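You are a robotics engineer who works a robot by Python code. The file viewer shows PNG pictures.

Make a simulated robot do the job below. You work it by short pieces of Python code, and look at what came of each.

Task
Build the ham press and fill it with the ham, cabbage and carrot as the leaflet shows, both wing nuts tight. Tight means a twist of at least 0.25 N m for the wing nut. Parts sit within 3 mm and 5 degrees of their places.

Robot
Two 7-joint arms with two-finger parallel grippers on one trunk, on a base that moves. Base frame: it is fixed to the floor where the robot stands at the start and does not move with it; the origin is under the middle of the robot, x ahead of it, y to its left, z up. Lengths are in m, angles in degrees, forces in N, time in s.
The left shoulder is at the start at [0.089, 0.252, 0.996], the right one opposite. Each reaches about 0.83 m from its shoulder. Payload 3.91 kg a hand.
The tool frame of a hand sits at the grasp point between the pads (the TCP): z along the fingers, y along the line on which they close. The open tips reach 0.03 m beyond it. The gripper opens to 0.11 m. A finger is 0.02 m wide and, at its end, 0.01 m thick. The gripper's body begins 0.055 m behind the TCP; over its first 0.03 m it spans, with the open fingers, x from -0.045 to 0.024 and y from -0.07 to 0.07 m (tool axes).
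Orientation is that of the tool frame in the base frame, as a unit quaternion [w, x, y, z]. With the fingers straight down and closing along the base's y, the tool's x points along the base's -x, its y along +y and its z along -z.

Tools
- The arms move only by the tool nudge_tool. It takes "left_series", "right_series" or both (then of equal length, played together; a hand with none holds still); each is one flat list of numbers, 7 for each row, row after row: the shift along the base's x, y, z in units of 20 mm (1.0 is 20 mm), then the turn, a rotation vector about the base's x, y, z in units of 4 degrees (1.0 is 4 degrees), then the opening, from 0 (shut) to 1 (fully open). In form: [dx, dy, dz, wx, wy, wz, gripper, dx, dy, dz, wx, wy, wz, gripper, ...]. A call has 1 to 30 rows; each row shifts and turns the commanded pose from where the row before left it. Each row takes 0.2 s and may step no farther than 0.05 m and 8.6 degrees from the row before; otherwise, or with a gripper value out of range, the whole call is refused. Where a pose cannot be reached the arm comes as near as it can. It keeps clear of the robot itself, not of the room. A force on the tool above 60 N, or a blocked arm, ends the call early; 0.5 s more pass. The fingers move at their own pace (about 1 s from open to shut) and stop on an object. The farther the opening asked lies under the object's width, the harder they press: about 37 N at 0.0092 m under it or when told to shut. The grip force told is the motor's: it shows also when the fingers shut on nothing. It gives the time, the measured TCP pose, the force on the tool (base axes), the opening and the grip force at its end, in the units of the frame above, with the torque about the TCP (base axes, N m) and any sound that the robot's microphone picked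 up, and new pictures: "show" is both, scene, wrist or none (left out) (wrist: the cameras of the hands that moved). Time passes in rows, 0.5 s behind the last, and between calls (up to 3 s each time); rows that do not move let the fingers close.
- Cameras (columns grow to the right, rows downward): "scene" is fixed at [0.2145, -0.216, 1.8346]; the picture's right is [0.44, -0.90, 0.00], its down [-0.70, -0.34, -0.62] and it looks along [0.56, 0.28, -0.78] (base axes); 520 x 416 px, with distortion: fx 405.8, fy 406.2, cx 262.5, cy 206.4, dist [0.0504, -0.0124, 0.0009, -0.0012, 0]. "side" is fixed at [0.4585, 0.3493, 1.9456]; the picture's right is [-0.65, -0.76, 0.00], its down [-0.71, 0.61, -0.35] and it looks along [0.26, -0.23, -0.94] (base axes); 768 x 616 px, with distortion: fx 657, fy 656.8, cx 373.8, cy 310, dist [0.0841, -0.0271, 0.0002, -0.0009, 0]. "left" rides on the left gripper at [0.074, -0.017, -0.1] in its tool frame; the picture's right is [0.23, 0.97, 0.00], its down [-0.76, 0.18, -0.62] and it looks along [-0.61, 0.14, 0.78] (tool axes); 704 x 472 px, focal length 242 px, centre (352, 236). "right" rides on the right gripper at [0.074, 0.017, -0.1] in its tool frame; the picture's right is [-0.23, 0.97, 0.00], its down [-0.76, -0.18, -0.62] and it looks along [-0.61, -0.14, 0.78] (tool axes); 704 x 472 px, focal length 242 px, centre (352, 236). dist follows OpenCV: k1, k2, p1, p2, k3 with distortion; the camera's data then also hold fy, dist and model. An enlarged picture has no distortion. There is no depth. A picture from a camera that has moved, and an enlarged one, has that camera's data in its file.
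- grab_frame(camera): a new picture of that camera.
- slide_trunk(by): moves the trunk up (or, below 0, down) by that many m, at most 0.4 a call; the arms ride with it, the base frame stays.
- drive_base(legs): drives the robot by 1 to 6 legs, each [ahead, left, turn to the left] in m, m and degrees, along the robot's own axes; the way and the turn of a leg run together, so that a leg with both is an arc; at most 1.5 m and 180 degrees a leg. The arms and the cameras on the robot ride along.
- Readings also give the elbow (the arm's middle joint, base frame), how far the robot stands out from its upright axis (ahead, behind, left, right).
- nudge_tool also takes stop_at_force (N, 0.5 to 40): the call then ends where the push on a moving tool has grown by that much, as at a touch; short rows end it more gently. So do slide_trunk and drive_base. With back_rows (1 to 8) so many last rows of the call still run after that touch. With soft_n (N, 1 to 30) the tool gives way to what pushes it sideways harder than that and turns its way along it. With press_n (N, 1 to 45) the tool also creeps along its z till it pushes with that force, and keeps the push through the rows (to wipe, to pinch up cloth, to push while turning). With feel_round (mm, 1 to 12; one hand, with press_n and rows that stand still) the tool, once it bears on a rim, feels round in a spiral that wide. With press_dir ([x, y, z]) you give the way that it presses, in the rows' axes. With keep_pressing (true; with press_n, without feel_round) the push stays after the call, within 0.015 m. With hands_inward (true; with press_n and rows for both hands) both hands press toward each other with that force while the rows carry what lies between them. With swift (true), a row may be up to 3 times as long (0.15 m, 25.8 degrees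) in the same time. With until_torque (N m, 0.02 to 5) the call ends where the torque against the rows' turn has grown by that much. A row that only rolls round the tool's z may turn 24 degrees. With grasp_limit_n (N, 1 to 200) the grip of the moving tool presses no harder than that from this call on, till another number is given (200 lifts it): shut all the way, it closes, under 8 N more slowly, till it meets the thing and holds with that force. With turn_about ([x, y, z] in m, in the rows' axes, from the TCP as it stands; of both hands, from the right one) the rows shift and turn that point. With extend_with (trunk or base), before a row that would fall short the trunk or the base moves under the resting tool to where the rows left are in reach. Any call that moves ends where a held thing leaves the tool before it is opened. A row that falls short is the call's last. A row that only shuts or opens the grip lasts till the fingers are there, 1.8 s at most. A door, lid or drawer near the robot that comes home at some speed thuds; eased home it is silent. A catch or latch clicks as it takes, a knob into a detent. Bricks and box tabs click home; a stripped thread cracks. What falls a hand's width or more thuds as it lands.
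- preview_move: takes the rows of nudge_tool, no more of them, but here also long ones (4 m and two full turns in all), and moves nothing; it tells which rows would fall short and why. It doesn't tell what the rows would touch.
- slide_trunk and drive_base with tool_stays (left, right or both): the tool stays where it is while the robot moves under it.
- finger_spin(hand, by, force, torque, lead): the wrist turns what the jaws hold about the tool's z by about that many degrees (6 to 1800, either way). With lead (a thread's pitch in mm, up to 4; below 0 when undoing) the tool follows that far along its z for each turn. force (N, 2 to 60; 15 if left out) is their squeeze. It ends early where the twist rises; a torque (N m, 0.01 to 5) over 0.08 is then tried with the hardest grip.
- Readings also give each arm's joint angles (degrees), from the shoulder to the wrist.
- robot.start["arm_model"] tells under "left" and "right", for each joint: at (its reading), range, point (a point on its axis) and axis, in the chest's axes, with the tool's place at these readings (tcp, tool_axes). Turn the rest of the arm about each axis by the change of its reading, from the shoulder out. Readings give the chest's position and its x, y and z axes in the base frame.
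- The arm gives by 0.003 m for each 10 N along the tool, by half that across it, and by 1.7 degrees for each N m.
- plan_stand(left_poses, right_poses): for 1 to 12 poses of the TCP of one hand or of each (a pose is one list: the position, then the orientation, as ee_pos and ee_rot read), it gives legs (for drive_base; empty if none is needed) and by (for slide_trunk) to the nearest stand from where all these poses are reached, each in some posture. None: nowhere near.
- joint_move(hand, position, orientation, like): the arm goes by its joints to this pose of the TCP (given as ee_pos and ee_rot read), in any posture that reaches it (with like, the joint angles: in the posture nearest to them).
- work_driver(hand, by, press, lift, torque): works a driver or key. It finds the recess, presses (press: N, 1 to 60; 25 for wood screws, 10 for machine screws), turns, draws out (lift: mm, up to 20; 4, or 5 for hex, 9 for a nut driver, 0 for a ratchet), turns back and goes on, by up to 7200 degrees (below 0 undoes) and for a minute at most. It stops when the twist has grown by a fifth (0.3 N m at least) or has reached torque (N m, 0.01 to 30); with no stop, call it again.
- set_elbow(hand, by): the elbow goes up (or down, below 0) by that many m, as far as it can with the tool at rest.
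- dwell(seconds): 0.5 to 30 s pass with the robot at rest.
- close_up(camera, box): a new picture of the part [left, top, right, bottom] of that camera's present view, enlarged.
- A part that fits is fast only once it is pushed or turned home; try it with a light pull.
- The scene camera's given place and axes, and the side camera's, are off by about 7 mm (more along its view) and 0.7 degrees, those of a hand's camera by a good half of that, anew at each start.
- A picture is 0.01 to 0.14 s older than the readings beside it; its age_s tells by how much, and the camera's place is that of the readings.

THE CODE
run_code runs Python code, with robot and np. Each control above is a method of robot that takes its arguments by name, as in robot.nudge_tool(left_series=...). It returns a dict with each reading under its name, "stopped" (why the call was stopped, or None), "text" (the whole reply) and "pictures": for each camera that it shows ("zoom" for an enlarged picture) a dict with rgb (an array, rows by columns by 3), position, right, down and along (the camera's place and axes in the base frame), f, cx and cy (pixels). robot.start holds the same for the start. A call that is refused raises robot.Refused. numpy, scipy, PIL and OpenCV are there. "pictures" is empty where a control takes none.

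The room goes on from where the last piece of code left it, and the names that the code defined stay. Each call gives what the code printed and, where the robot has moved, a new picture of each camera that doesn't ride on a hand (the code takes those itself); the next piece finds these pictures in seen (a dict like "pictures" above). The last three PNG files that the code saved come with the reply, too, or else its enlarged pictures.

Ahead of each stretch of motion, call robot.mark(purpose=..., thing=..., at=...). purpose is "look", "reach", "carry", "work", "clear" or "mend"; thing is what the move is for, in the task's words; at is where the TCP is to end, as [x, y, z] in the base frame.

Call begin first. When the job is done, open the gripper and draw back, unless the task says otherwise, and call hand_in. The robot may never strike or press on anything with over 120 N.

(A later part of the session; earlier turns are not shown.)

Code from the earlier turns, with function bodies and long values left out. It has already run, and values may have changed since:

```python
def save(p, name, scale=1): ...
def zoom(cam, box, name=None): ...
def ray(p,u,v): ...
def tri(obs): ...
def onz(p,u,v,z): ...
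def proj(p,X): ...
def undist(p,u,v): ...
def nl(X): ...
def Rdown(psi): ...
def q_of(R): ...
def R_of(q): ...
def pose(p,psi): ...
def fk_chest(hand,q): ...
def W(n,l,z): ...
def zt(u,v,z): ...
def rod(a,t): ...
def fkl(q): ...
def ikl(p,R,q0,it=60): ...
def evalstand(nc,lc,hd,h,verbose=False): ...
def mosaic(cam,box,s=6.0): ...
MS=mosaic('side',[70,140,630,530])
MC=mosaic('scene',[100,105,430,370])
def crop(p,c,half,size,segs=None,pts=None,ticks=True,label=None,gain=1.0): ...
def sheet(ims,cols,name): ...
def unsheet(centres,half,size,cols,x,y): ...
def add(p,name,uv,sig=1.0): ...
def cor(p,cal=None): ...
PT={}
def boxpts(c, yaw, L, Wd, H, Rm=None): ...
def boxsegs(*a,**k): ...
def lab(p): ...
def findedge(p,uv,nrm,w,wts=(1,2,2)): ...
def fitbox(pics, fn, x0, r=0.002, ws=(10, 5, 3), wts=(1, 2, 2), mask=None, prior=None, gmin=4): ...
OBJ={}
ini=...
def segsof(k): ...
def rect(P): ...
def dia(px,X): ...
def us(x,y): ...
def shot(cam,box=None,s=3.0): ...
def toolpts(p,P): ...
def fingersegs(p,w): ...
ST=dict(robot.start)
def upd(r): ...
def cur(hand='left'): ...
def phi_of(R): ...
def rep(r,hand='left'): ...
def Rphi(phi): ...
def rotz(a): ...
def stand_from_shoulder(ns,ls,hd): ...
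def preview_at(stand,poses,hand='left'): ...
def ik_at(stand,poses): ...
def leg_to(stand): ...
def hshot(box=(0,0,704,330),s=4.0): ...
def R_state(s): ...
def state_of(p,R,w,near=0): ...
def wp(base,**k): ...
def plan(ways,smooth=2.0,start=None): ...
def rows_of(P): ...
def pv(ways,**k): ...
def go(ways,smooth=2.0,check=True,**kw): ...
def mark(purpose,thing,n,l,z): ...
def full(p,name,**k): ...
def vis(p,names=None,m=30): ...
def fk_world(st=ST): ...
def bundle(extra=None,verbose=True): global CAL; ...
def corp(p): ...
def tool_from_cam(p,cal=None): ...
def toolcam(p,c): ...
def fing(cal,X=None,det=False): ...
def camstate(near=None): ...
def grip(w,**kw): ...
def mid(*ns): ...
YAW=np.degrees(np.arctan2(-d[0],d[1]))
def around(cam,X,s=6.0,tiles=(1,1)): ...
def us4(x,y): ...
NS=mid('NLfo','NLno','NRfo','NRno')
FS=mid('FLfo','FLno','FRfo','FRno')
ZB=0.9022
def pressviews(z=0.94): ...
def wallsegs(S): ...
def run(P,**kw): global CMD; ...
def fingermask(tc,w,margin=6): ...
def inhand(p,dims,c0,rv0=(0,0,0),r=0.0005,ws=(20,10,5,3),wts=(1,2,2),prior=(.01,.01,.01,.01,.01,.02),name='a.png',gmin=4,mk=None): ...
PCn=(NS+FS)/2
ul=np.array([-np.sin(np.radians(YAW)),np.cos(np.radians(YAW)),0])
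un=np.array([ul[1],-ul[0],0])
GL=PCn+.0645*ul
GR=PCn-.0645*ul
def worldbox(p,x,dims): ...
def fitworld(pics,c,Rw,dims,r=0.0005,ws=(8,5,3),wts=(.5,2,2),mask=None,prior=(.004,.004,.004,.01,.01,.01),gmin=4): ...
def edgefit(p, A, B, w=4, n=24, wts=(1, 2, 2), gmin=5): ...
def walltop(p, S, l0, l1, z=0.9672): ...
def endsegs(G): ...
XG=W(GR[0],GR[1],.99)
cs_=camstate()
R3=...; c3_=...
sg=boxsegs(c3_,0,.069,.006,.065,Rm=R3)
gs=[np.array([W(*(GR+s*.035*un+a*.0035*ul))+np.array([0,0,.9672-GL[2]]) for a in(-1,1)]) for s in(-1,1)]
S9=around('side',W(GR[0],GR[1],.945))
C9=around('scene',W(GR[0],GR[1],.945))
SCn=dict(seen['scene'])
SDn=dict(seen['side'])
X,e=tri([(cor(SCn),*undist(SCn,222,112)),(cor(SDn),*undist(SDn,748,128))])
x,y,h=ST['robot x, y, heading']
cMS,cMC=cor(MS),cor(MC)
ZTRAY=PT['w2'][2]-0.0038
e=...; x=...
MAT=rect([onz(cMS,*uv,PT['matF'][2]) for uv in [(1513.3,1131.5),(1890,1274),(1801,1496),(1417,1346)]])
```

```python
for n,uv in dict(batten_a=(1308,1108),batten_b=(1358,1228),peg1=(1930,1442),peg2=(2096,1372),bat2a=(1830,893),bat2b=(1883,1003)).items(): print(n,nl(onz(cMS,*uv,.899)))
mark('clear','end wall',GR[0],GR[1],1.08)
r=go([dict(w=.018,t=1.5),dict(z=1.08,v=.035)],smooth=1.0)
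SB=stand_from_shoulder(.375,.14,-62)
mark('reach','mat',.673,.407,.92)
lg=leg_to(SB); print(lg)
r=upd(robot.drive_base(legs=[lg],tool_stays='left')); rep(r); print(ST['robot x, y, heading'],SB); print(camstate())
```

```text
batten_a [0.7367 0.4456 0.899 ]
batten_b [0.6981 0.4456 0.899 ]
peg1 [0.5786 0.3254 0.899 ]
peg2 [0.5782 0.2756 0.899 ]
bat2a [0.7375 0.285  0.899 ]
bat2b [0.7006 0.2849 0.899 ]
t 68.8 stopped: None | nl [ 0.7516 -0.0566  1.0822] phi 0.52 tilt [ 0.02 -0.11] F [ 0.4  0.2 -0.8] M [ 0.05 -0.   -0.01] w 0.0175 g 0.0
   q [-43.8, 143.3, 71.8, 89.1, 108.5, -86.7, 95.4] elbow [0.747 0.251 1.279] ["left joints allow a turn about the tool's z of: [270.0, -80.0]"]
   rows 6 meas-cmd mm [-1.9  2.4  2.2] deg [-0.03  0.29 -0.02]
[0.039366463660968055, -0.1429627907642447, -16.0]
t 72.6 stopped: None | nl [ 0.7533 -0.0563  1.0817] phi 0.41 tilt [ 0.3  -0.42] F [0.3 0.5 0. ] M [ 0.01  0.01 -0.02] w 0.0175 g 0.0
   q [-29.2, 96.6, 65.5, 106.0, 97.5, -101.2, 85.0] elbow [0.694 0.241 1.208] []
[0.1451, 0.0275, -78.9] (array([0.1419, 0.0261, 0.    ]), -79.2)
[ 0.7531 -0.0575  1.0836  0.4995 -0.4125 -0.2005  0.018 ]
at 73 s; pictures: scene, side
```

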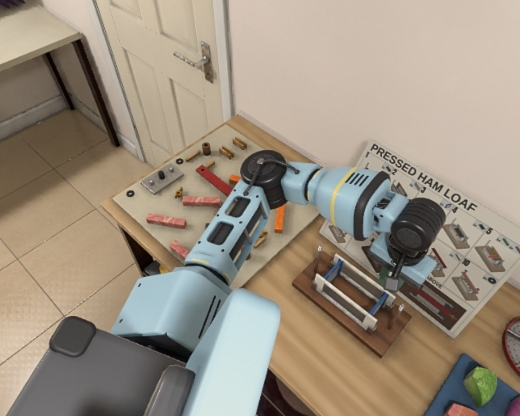

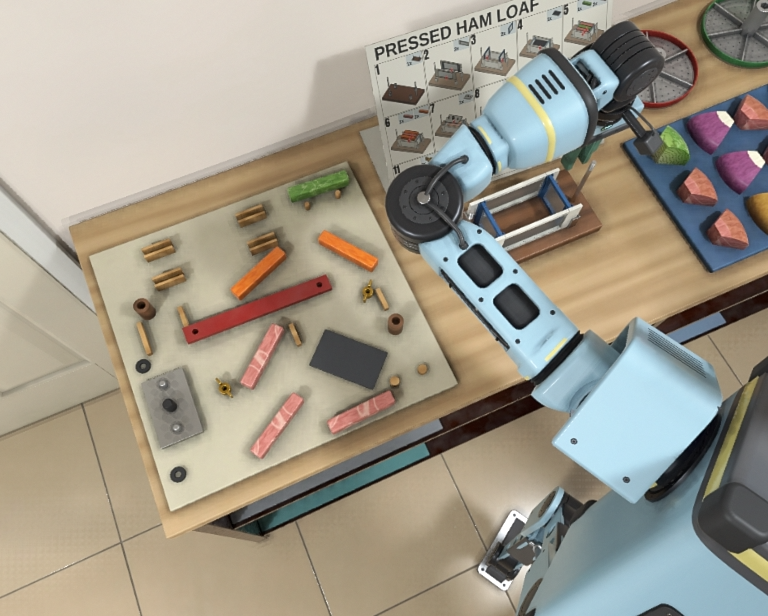

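```python
CMD=np.array([.7532,-.0569,1.0826,.45,-.4,-.25,.018])
a=np.radians(44.6); um=np.array([np.cos(a),np.sin(a),0]); GM=MAT[0]+0.040*um; print(GM)
r=go([dict(n=.735,l=.15,z=1.085,phi=-55,tn=0,tl=0,w=.04),dict(n=GM[0]+.005,l=GM[1]-.02,z=1.03,phi=-128,w=.08),dict(n=GM[0],l=GM[1],z=.98,phi=-135.4,v=.03),dict(z=.934,v=.02)])
print(camstate())
H12=hshot(box=(130,40,580,290),s=3); x=inhand(H12,(.114,.0676,.004),[-.04,0,.042],prior=(.01,.01,.003,.005,.005,.03),wts=(2,1,1),ws=(16,8,4,3))
```

```text
[0.673  0.4072 0.8941]
t 77.4 stopped: None | nl [0.6729 0.4055 0.934 ] phi -135.14 tilt [-0.12  0.2 ] F [-0.1 -0.3  0.7] M [0.02 0.01 0.01] w 0.0795 g 0.1
   q [-48.5, 20.7, 86.7, 113.4, 75.0, -100.1, -119.9] elbow [0.373 0.455 1.079] ["left joints allow a turn about the tool's z of: [50.0, -290.0]"]
   rows 22 meas-cmd mm [-0.1 -1.7  0. ] deg [0.26 0.2  0.12]
[   0.6735    0.406     0.935  -135.2555    0.2528   -0.0294    0.08  ]
in tool: centre mm [-38.9  -1.6  40.5] rot deg [-0.   -0.01  0.02] res 0.03 48
at 77 s; pictures: scene, side, a.png
```

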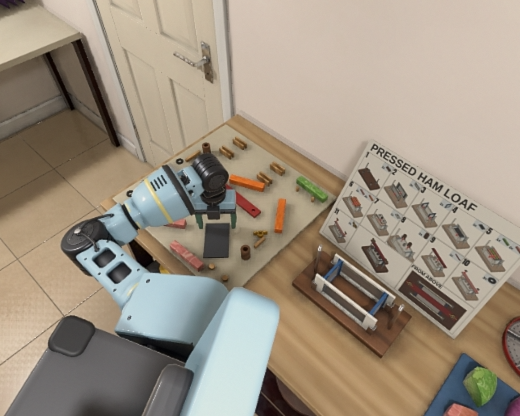

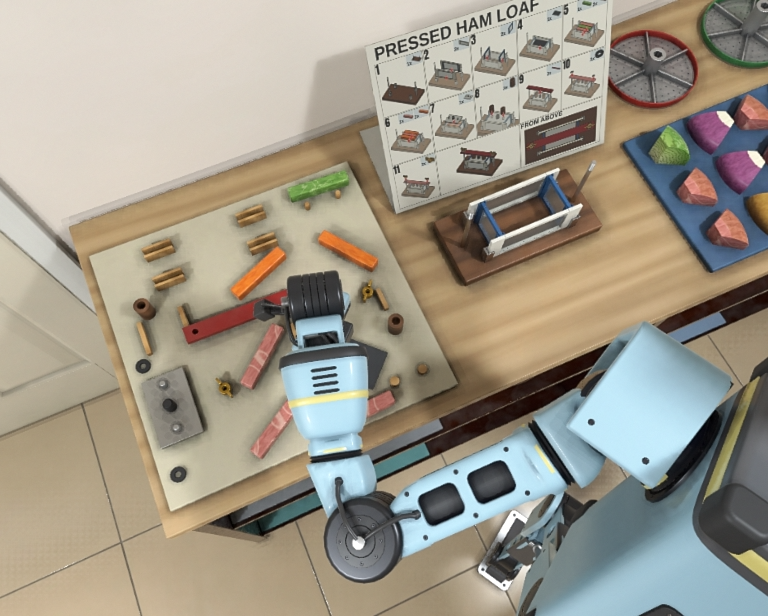

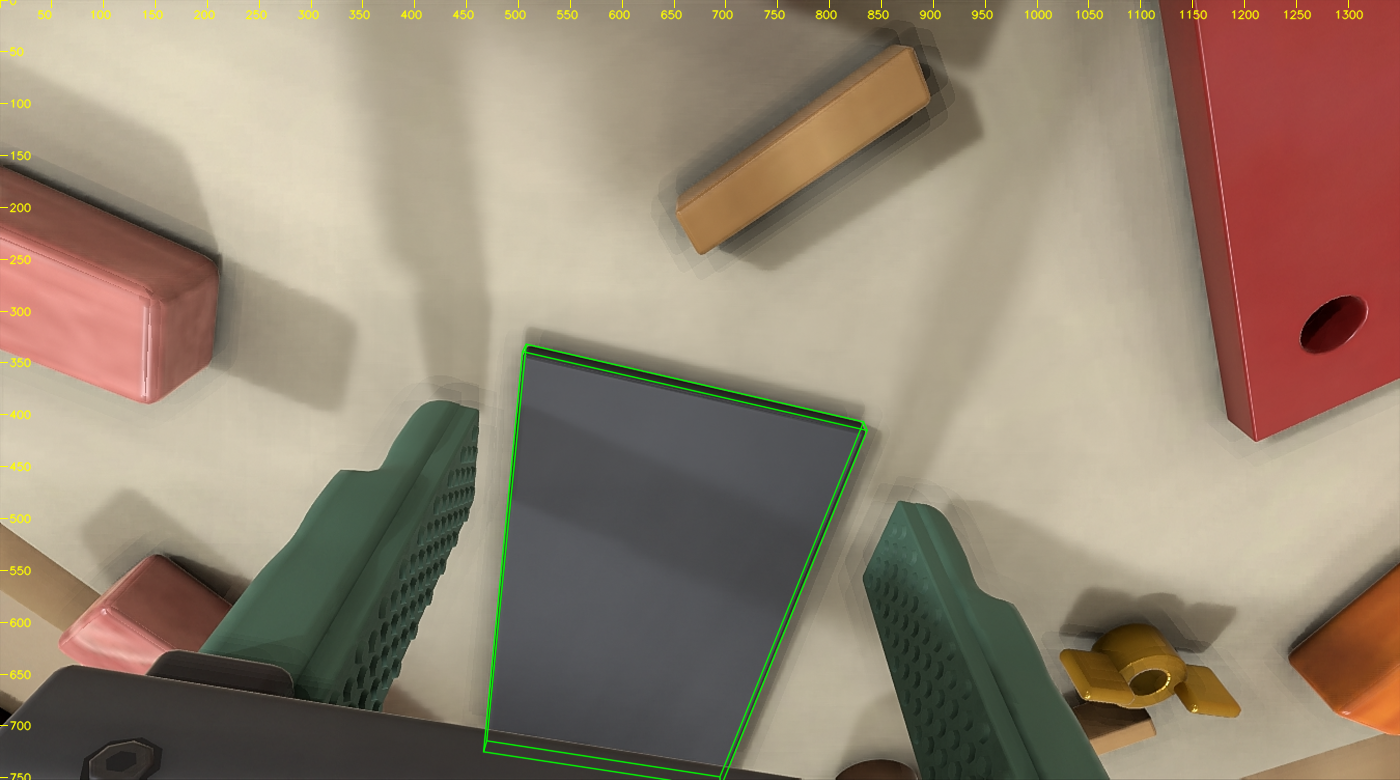

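```python
def toolshift(dx,dy):
    v=nl(R_state(CMD)@np.array([dx,dy,0])); return dict(dn=v[0],dl=v[1])
OFF=np.array([0,-.001,.0005])
r=go([dict(**toolshift(.001,-.0012),dz=-.008,w=.076,t=2),dict(dz=-.0085,v=.002)],smooth=1.0,stop_at_force=3)
print(CMD,camstate())
```

```text
t 79.5 stopped: stopped in row 8 (left hand): the force on the tool changed by as much as was asked; the commanded pose now lies on the row's line, as far along as the tool got | nl [0.6735 0.4082 0.9206] phi -135.14 tilt [0.04 0.16] F [ 0.8 -0.4  0.7] M [ 0.04 -0.01 -0.01] w 0.076 g 0.0
   q [-47.8, 20.4, 84.7, 112.6, 73.5, -98.5, -120.7] elbow [0.37  0.459 1.072] ["left joints allow a turn about the tool's z of: [50.0, -300.0]", "stopped in row 8 (left hand): the force on the tool changed by as much as was asked; the commanded pose now lies on the row's line, as far along as the tool got"]
   rows 8 meas-cmd mm [ 0.7 -0.5  0.5] deg [ 0.26  0.16 -0.04]
[   0.6729    0.4088    0.9201 -135.4       0.        0.        0.076 ] [   0.6738    0.4071    0.9214 -135.1875    0.1562    0.052     0.076 ]
at 80 s; pictures: scene, side
```

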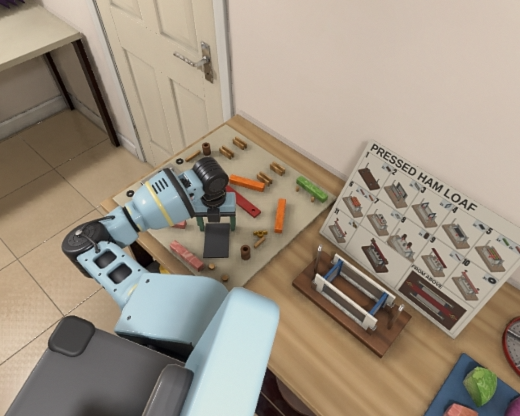

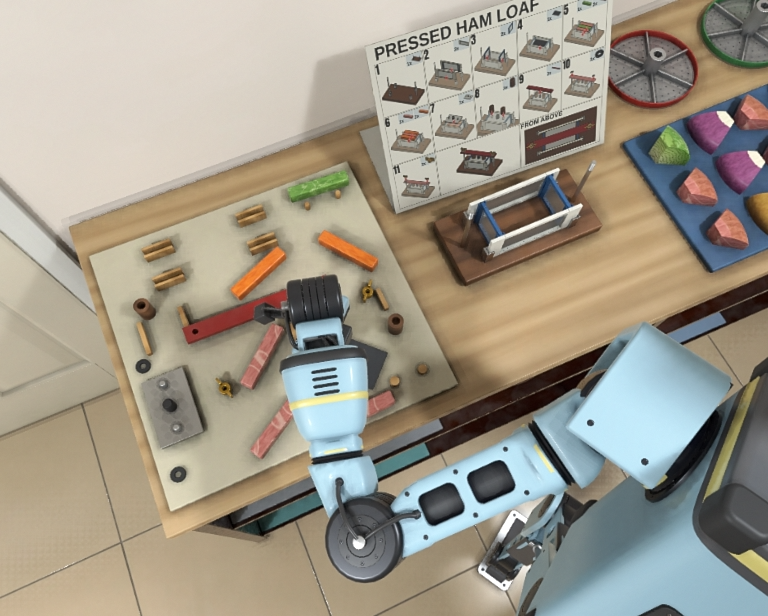

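```python
r=grip(0.055)
assert 0.062<ST['left_gripper_width']<0.07
mark('carry','mat',PCn[0],PCn[1]+.026,1.0)
r=go([dict(dz=.03,v=.012)])
H13=hshot(box=(130,40,580,290),s=3); x=inhand(H13,(.114,.0676,.004),[-.04,0,.028],prior=(.01,.01,.005,.03,.05,.03),wts=(2,1,1),ws=(12,8,4,3))
```

```text
t 80.2 stopped: None | nl [0.6735 0.4081 0.9207] phi -135.14 tilt [-0.12  0.2 ] F [-0.  -0.2 -0.4] M [ 0.03 -0.    0.  ] w 0.0671 g 36.9
   q [-47.8, 20.4, 84.7, 112.6, 73.5, -98.6, -120.6] elbow [0.37  0.459 1.072] ["left joints allow a turn about the tool's z of: [50.0, -300.0]"]
   rows 1 meas-cmd mm [ 0.7 -0.6  0.6] deg [0.26 0.2  0.12]
t 81.4 stopped: None | nl [0.6722 0.41   0.9509] phi -135.14 tilt [0.04 0.16] F [ 0.7 -0.6 -1.1] M [ 0.   -0.01  0.  ] w 0.0671 g 36.9
   q [-50.0, 21.1, 89.1, 113.6, 77.0, -101.4, -119.8] elbow [0.374 0.458 1.086] ["left joints allow a turn about the tool's z of: [50.0, -290.0]"]
   rows 5 meas-cmd mm [-0.6  1.3  0.8] deg [ 0.26  0.16 -0.04]
in tool: centre mm [-40.8  -0.5  26.8] rot deg [-0.34  0.09  0.26] res 0.06 37
at 81 s; pictures: scene, side, a.png
```

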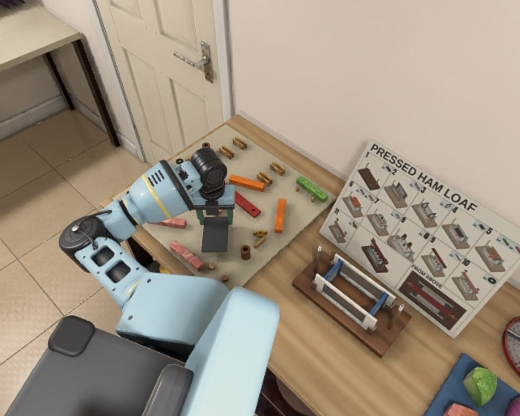

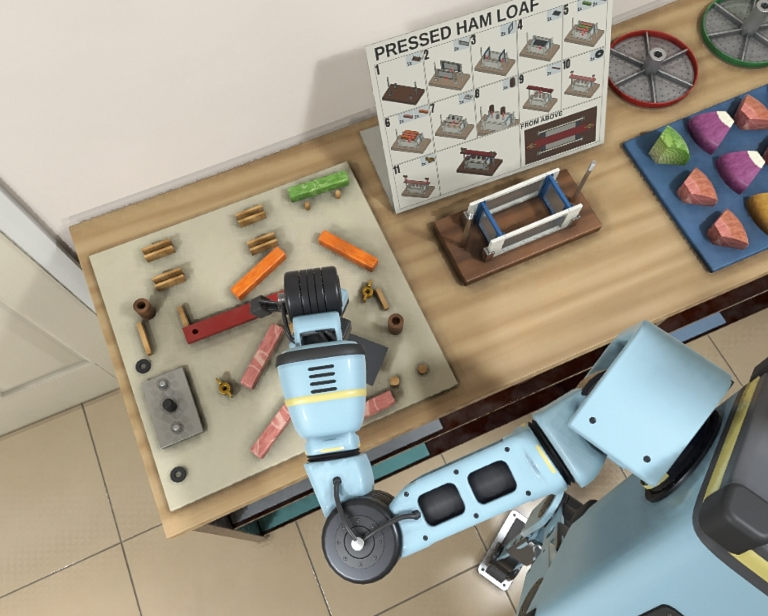

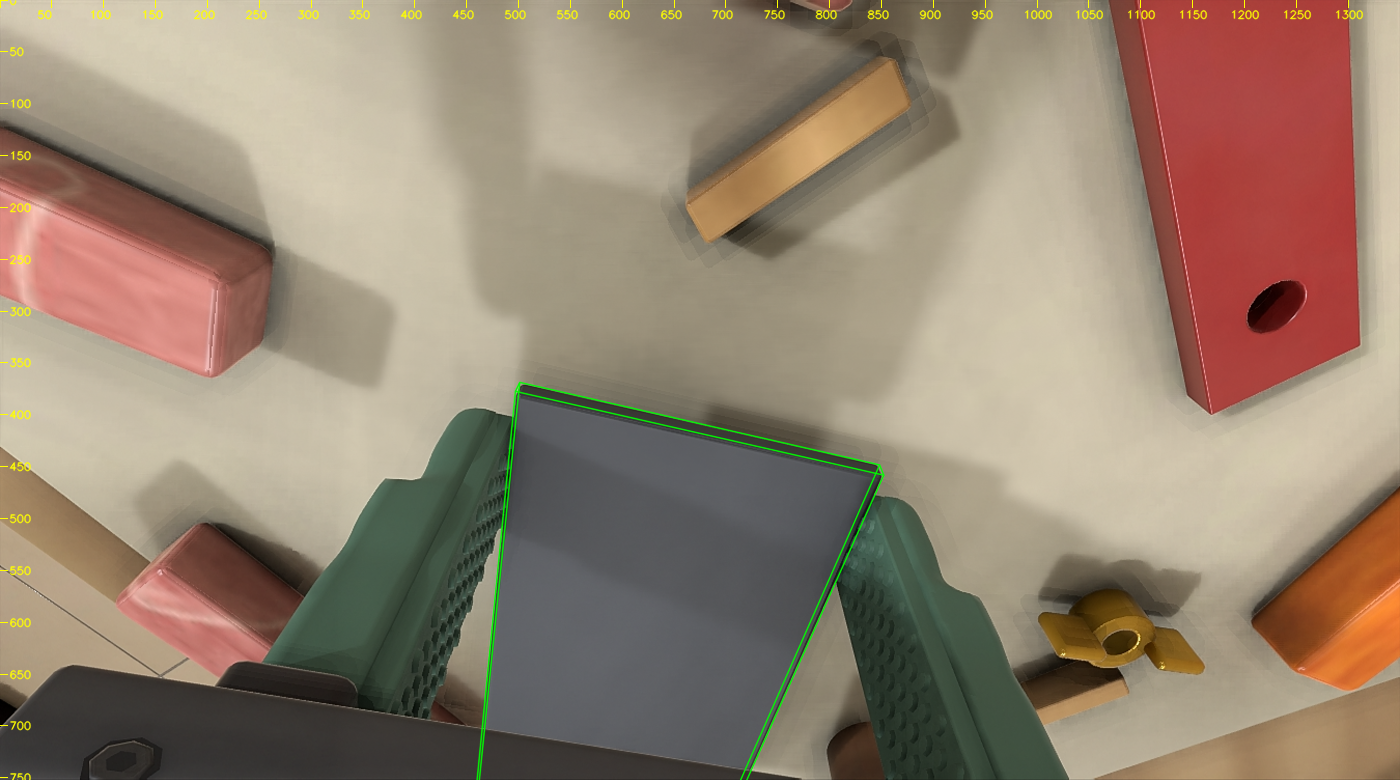

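```python
r=go([dict(n=.69,l=.39,z=1.02,phi=-128,v=.035),dict(n=.74,l=.22,z=1.095,phi=-95),dict(n=PCn[0],l=.075,z=1.09,phi=-90+YAW,tn=9,v=.04),dict(l=.040,z=1.055,tn=15,v=.025),dict(z=1.025,v=.014)])
cs_=camstate(); print(cs_)
S9,C9=pressviews(.975); Rt=R_state(cs_); c0=W(*cs_[:3])+Rt@np.array([-.0405,0,.0278])
c3_,R3=fitworld([S9,C9],c0,Rt,(.114,.0676,.004),ws=(10,6,4,3),wts=(2,1,1))
sg=boxsegs(c3_,0,.114,.0676,.004,Rm=R3); print('low end',nl(c3_+R3@np.array([-.057,0,-.002])),'high end',nl(c3_+R3@np.array([.057,0,.002])),PCn)
XG=W(PCn[0],PCn[1],.975)
sheet([crop(S9,proj(S9,XG),(330,230),1000,segs=sg)],1,'a.png'); sheet([crop(C9,proj(C9,XG),(240,200),1000,segs=sg)],1,'b.png')
```

```text
t 85.2 stopped: None | nl [0.753  0.0407 1.0248] phi -89.77 tilt [ 0.01 14.96] F [ 0.6 -0.3 -0.4] M [ 0.03 -0.02 -0.02] w 0.0671 g 37.7
   q [-65.5, 86.4, 94.2, 112.6, 89.9, -110.3, -9.2] elbow [0.676 0.288 1.176] ["left joints allow a turn about the tool's z of: [160.0, -180.0]"]
   rows 17 meas-cmd mm [ 0.6  0.7 -0.2] deg [ 0.02 -0.04 -0.01]
[  0.7536   0.0381   1.0253 -89.7348  15.0638   0.1371   0.055 ]
world: centre [0.7547 0.0059 0.9865] shift mm [ 1.  -0.4 -1.5] phi,tn,tl [-89.67  15.     2.6 ] res 0.22 71
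low end [ 0.7548 -0.0497  0.9737] high end [0.7546 0.0615 0.9993] [0.7524 0.0063 0.9339]
at 85 s; pictures: scene, side, a.png, b.png
```

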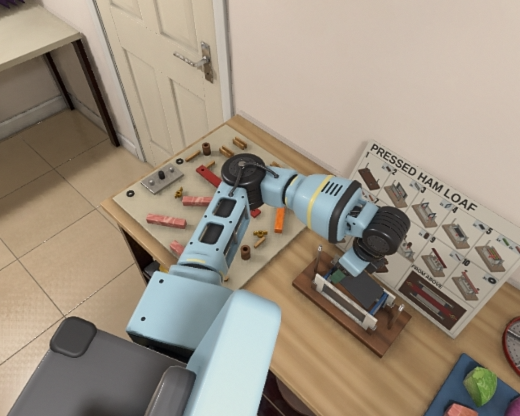

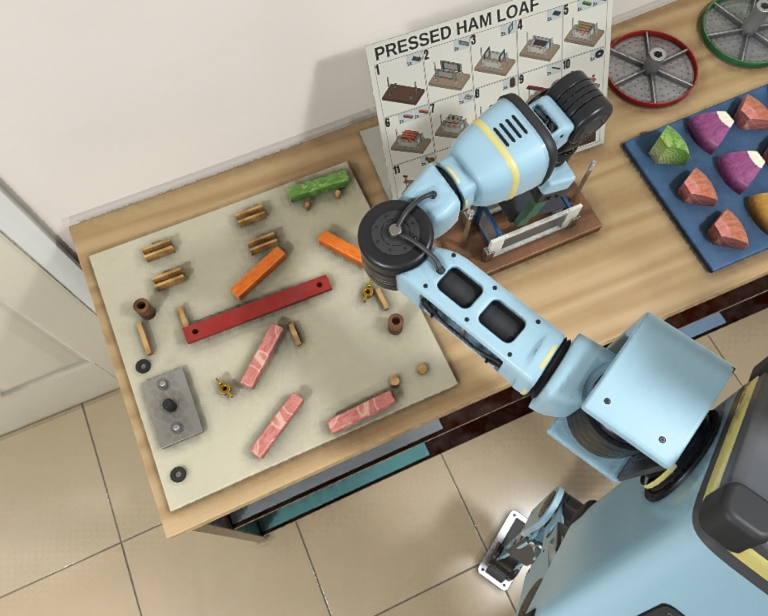

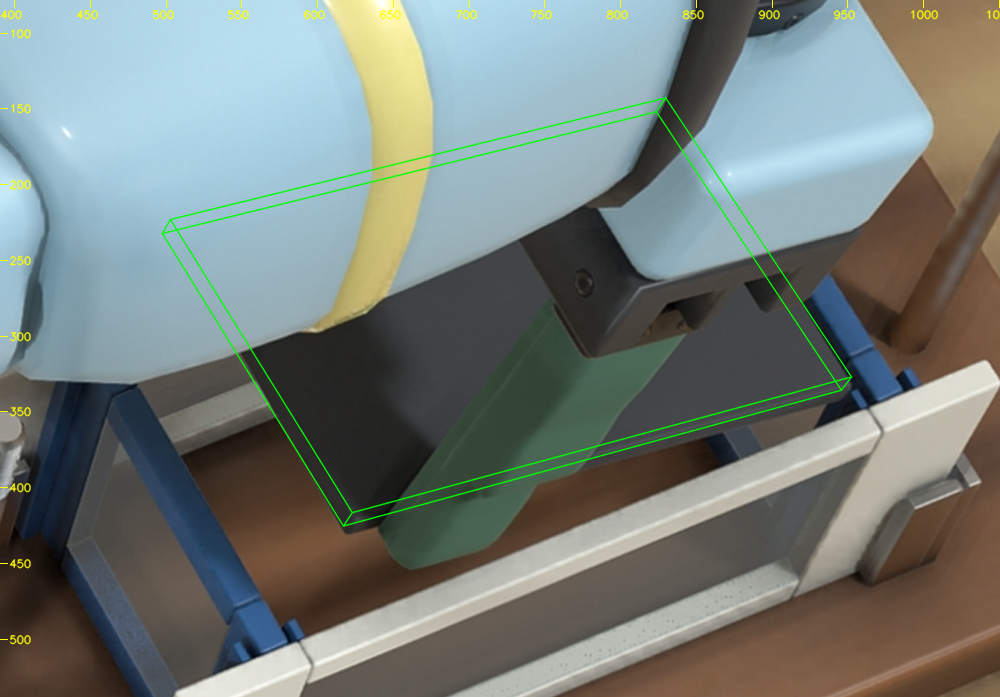

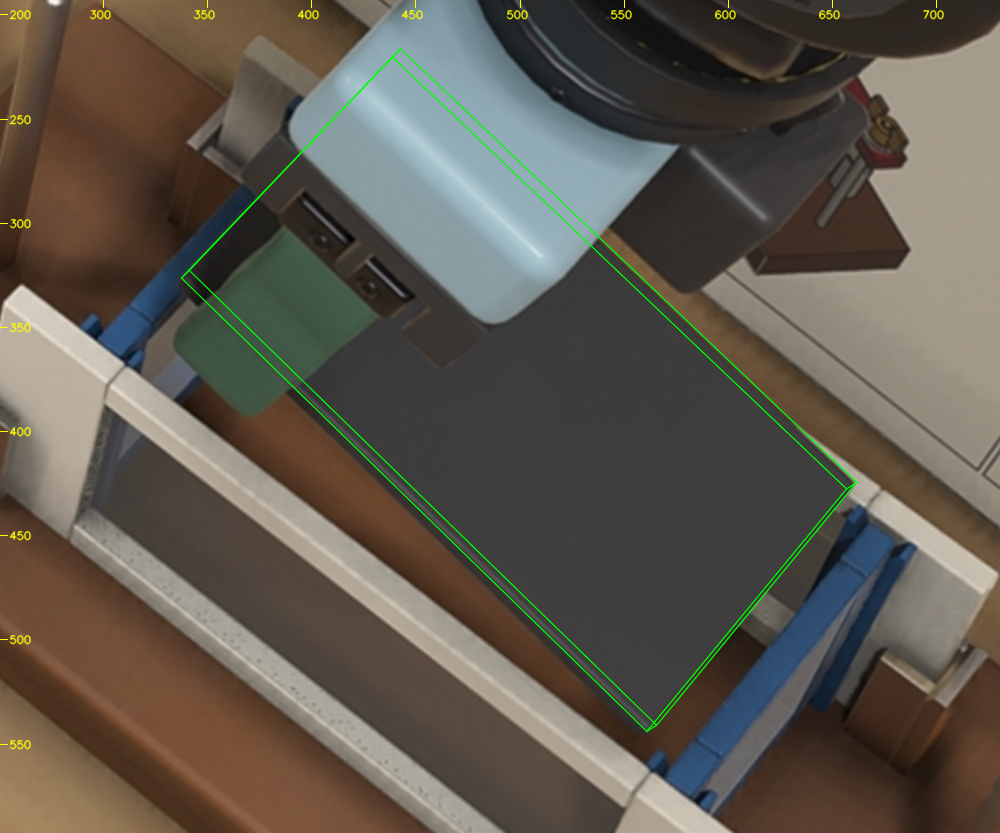

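```python
c3_,R3=fitworld([S9,C9],c0,Rt,(.114,.0676,.004),ws=(8,5,3),wts=(.5,3,3),prior=(.004,.004,.003,.003,.003,.006),mask=lambda ip,X,q: (ip==1 and nl(X)[1]<0.02) or (ip==0 and nl(X)[0]<0.745))
sg=boxsegs(c3_,0,.114,.0676,.004,Rm=R3); print('low end',nl(c3_+R3@np.array([-.057,0,-.002])),'high end',nl(c3_+R3@np.array([.057,0,.002])),PCn)
sheet([crop(S9,(620,415),50,350,segs=sg,gain=1.4),crop(S9,(940,330),50,350,segs=sg,gain=1.4),crop(C9,(560,535),35,350,segs=sg,gain=1.4),crop(C9,(655,425),35,350,segs=sg,gain=1.4)],4,'b.png')
H14=hshot(box=(130,40,580,290),s=4); q=cor(H14)
full(q,'a.png',segs=sg+wallsegs(NS)+wallsegs(FS)+endsegs(GL))
```

```text
world: centre [0.7529 0.0059 0.9874] shift mm [-0.8 -0.4 -0.5] phi,tn,tl [-90.08  14.71   0.02] res 0.23 53
low end [ 0.7528 -0.0497  0.9749] high end [0.7529 0.0615 1.    ] [0.7524 0.0063 0.9339]
at 85 s; pictures: b.png, a.png
```

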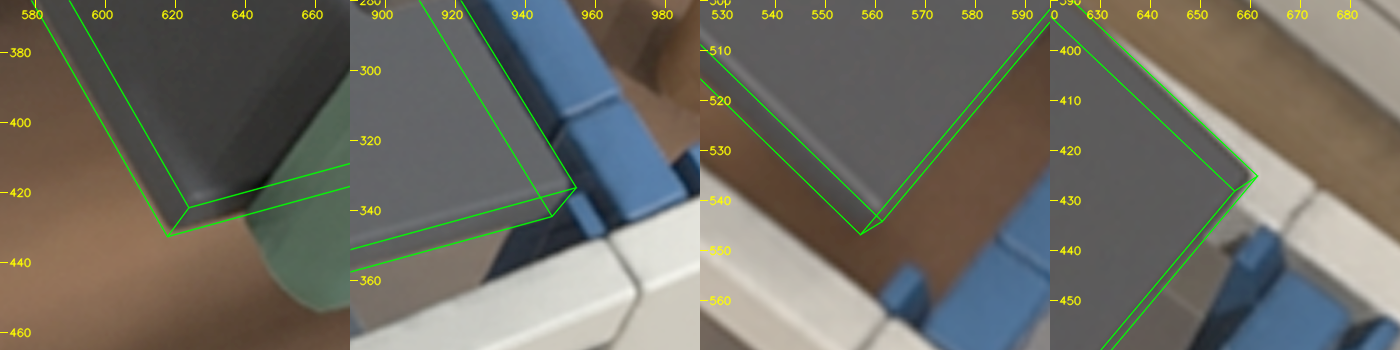

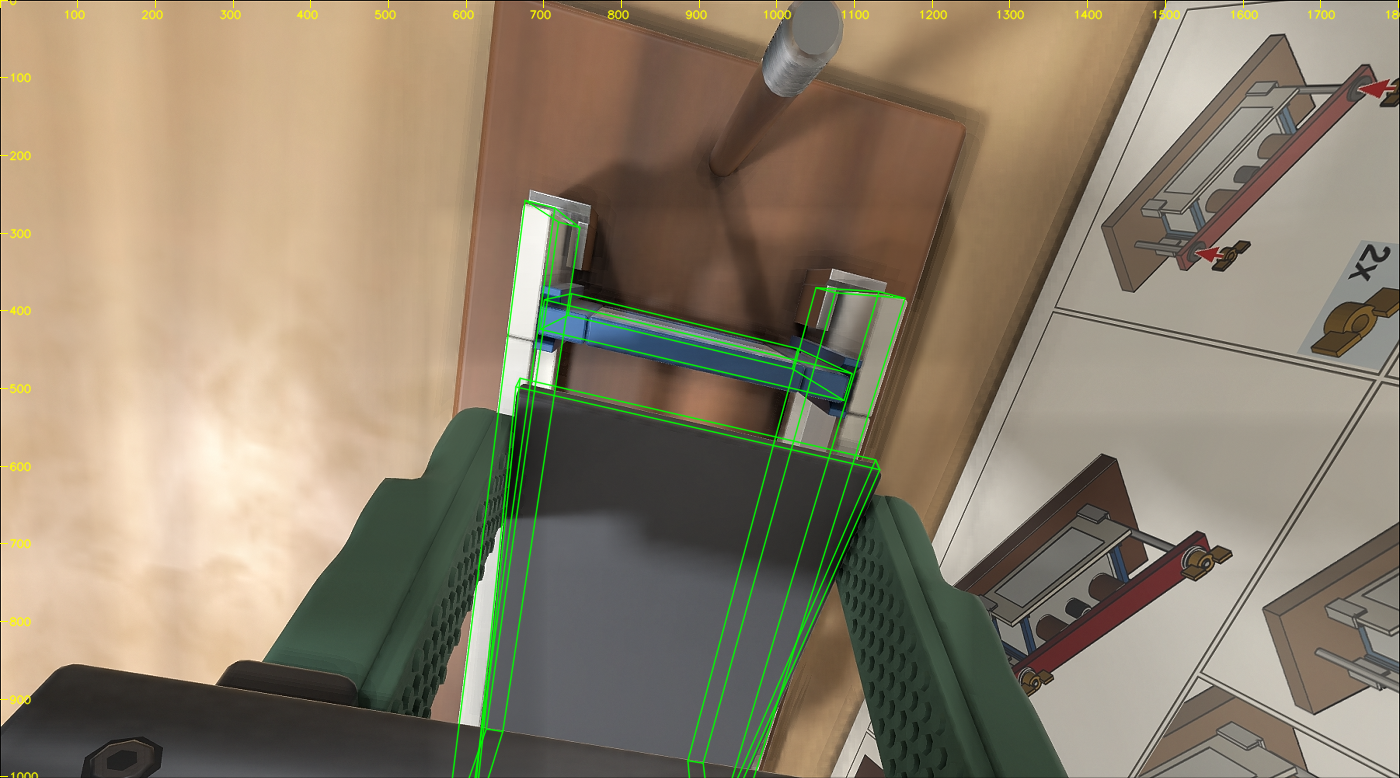

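```python
OFF=np.array([0.0005,0,0])
r=go([dict(dn=-.0003,dphi=.25,dz=-.002,t=1),dict(dz=-.012,v=.004),dict(dz=-.0105,dl=-.0008,v=.004)],smooth=1.0,stop_at_force=3)
cs_=camstate(); print(cs_)
S9,C9=pressviews(.965); XG=W(PCn[0],PCn[1],.96)
sheet([crop(C9,proj(C9,XG),(240,200),900)],1,'b.png')
H14=hshot(box=(200,60,500,290),s=4); full(H14,'a.png')
```

```text
t 87.2 stopped: None | nl [0.753  0.0386 1.0003] phi -89.72 tilt [-0.18 15.11] F [0.  0.3 0.4] M [ 0.02  0.01 -0.02] w 0.0671 g 37.0
   q [-54.1, 86.1, 79.3, 113.0, 87.9, -107.3, -8.9] elbow [0.677 0.29  1.171] ["left joints allow a turn about the tool's z of: [160.0, -180.0]"]
   rows 8 meas-cmd mm [ 0.9 -0.6 -0.2] deg [-0.16  0.11  0.19]
[  0.7512   0.0382   1.001  -89.6913  15.089    0.2468   0.055 ]
at 87 s; pictures: scene, side, b.png, a.png
```

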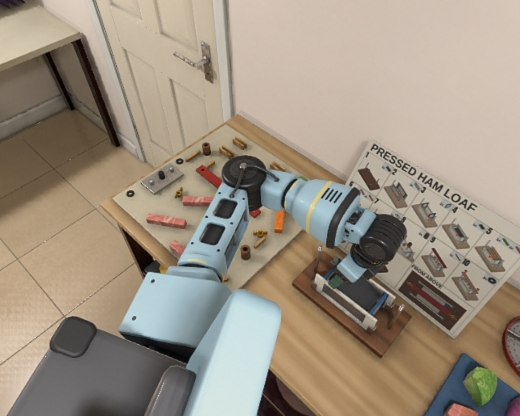

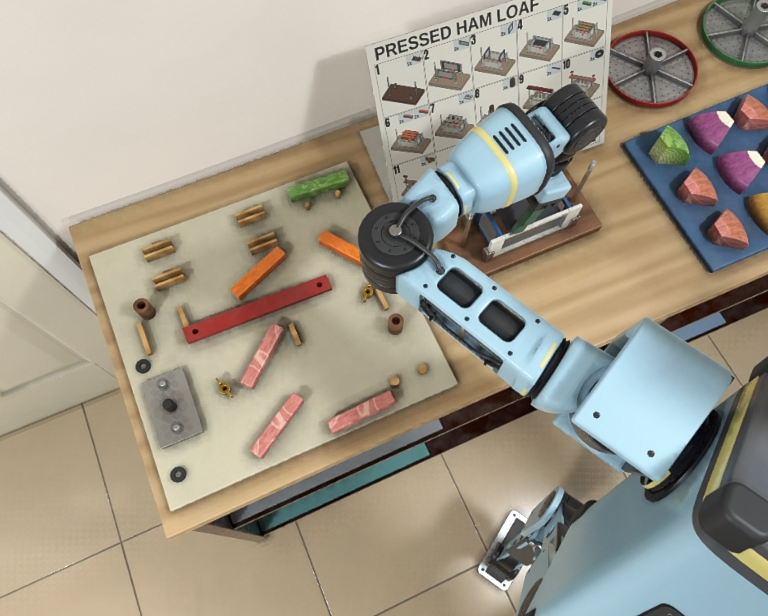

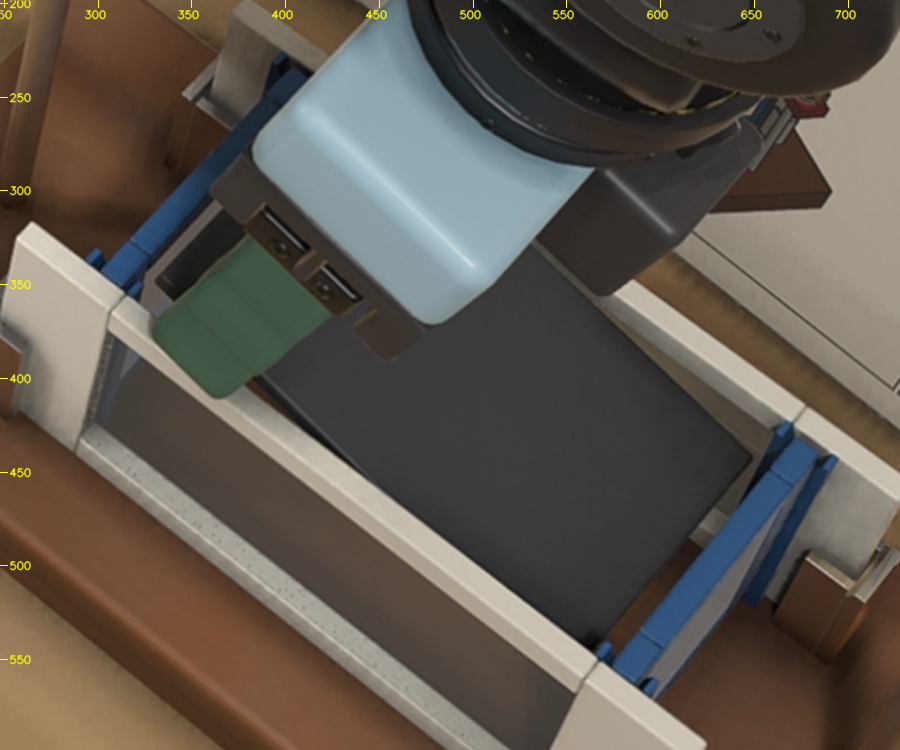

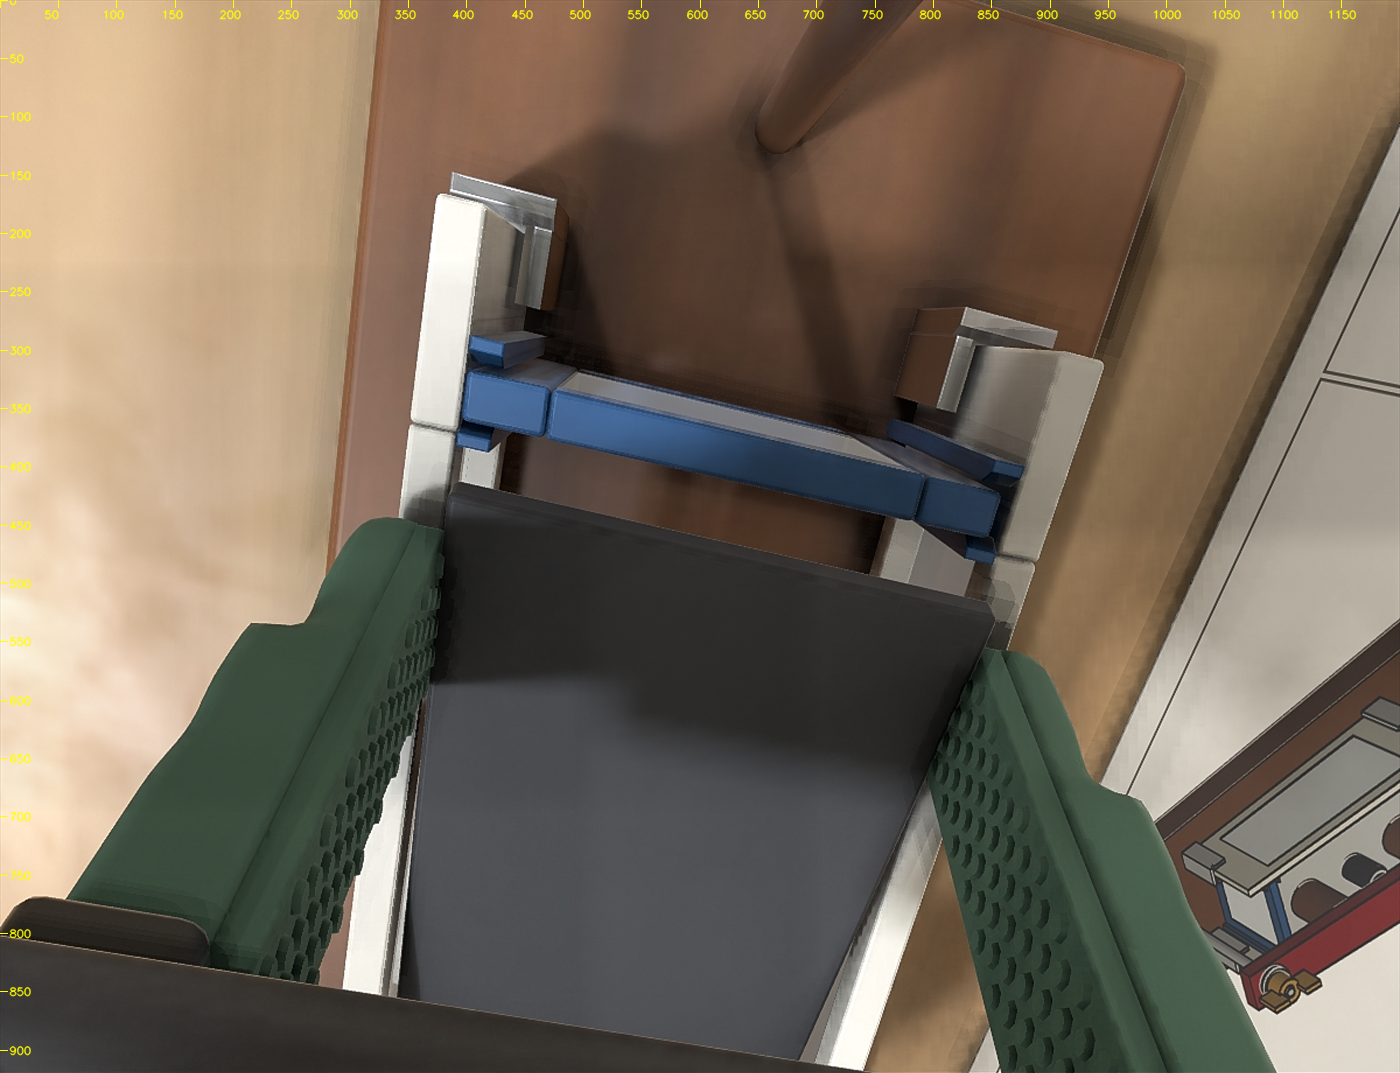

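```python
mark('clear','mat',PCn[0],.04,1.08)
r=grip(0.074)
S9,C9=pressviews(.93); XG=W(PCn[0],PCn[1],.93)
sg=boxsegs(W(PCn[0],PCn[1],ZB+.0025),90+YAW,.114,.068,.005)
sheet([crop(C9,proj(C9,XG),(240,200),900,segs=sg)],1,'b.png')
H14=hshot(box=(200,60,500,290),s=4); full(cor(H14),'a.png',segs=sg,gain=1.3)
```

```text
t 88.0 stopped: None | nl [0.7532 0.0386 1.0006] phi -89.21 tilt [-0.29 14.84] F [-0.4  0.3 -0.9] M [-0.02  0.04 -0.01] w 0.0739 g 0.0
   q [-54.1, 86.1, 79.3, 112.9, 88.0, -107.3, -8.5] elbow [0.677 0.29  1.171] ["left joints allow a turn about the tool's z of: [160.0, -180.0]"]
   rows 1 meas-cmd mm [ 1.  -0.6  0.1] deg [ 0.35 -0.16  0.29]
at 88 s; pictures: scene, side, b.png, a.png
```

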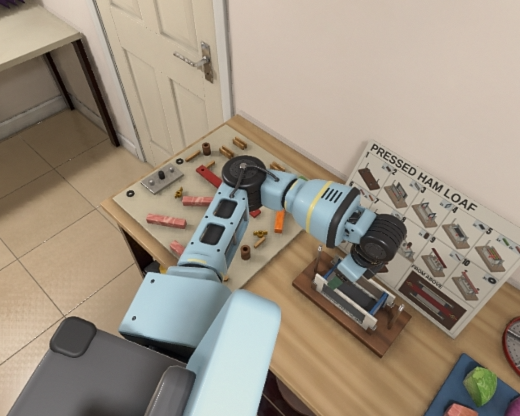

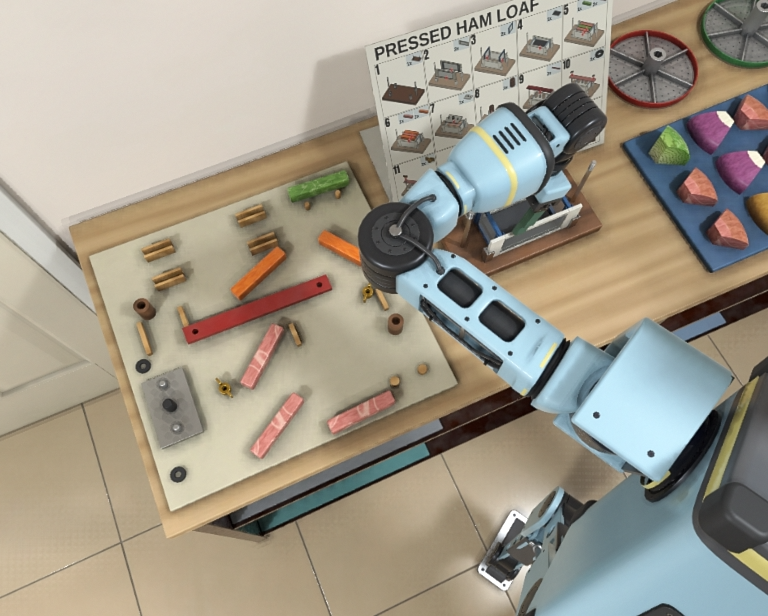

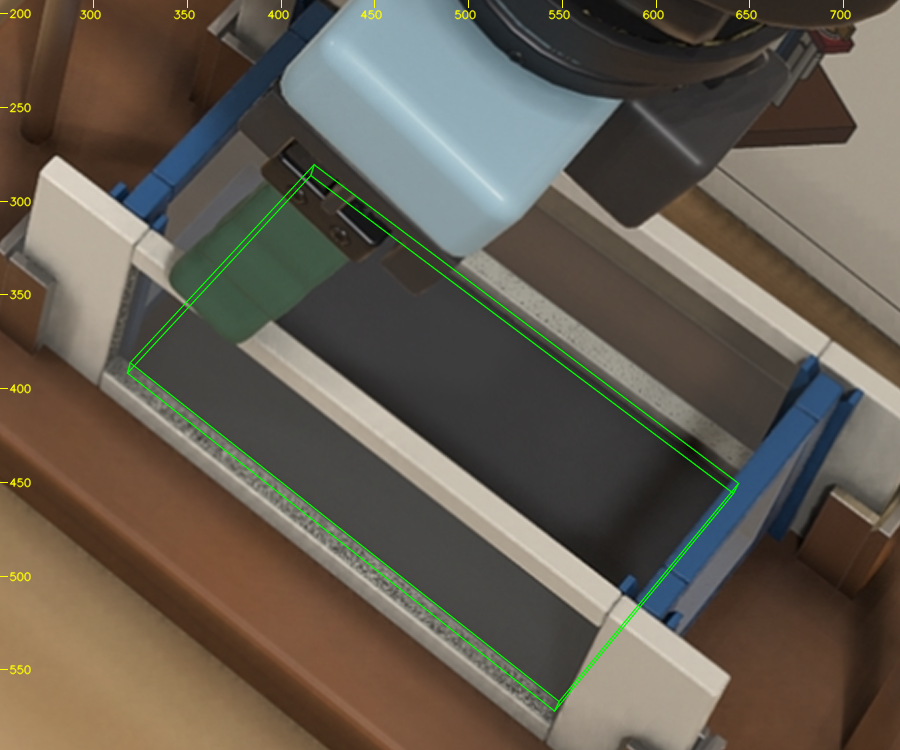

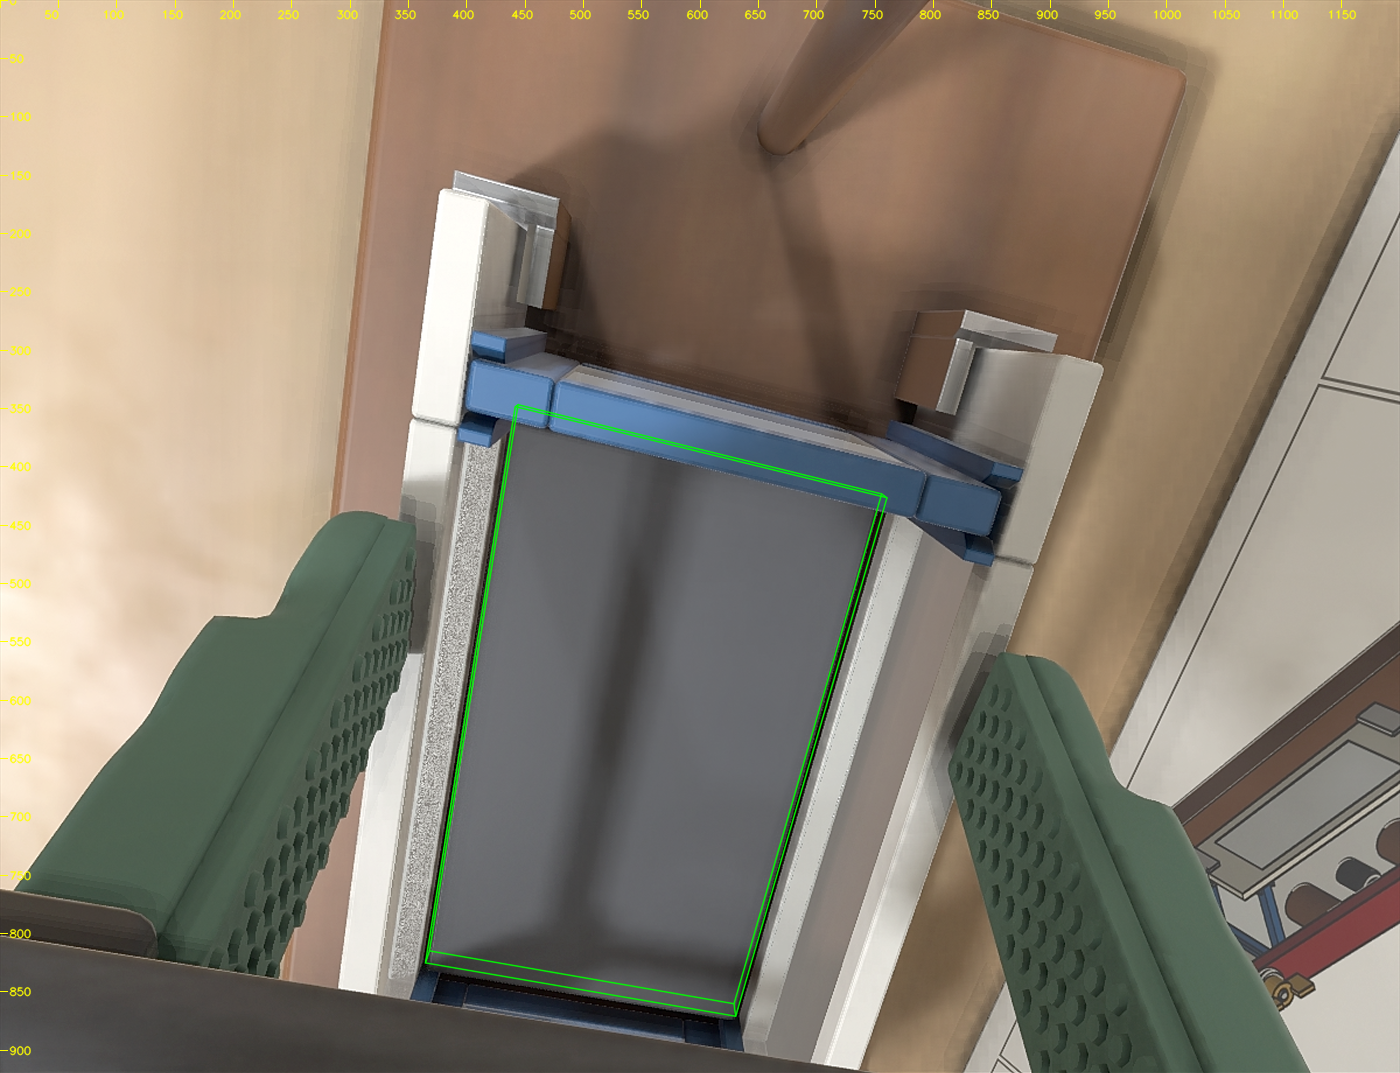

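```python
FD=(.112,.0216,.0213); ZG=0.9355
def reach_bar(k,name,pre,off=(0,.001,0),phi=None,zg=ZG):
    o=OBJ[k]; ph=o[2]*100 if phi is None else phi
    mark('reach',name,o[0],o[1],zg)
    r=go(pre+[dict(n=o[0]+off[0],l=o[1]+off[1],z=.985,phi=ph,tn=0,tl=0,w=.037),dict(z=zg+off[2],v=.018)])
    print(camstate())
    H=hshot(box=(220,20,500,290),s=3)
    return H,inhand(H,FD,[0,0,zg-.9005],r=.002,prior=(.01,.01,.003,.005,.005,.03),wts=(.3,2,2),ws=(16,8,4,3))
H15,x=reach_bar('ham1','ham',[dict(z=1.045,l=.045,tn=8,v=.03),dict(l=.10,z=1.08,tn=0,w=.06),dict(n=.735,l=.25,z=1.07,phi=-75,w=.037),dict(n=.708,l=.48,z=1.02,phi=-52)])
```

```text
t 92.1 stopped: None | nl [0.7039 0.5068 0.9356] phi -47.89 tilt [-0.06 -0.22] F [ 0.2 -1.  -0.6] M [ 0.01 -0.01  0.  ] w 0.0369 g 0.0
   q [-49.7, 25.9, 90.4, 90.1, 74.1, -98.2, -51.1] elbow [0.399 0.461 1.09 ] ["left joints allow a turn about the tool's z of: [120.0, -230.0]"]
   rows 18 meas-cmd mm [ 0.1 -1.7  0.1] deg [ 0.17 -0.22  0.06]
[  0.7037   0.5061   0.9357 -47.9084  -0.1354   0.1805   0.037 ]
in tool: centre mm [ 1.4  0.6 34.2] rot deg [0.06 0.03 0.23] res 0.13 63
at 92 s; pictures: scene, side, a.png
```

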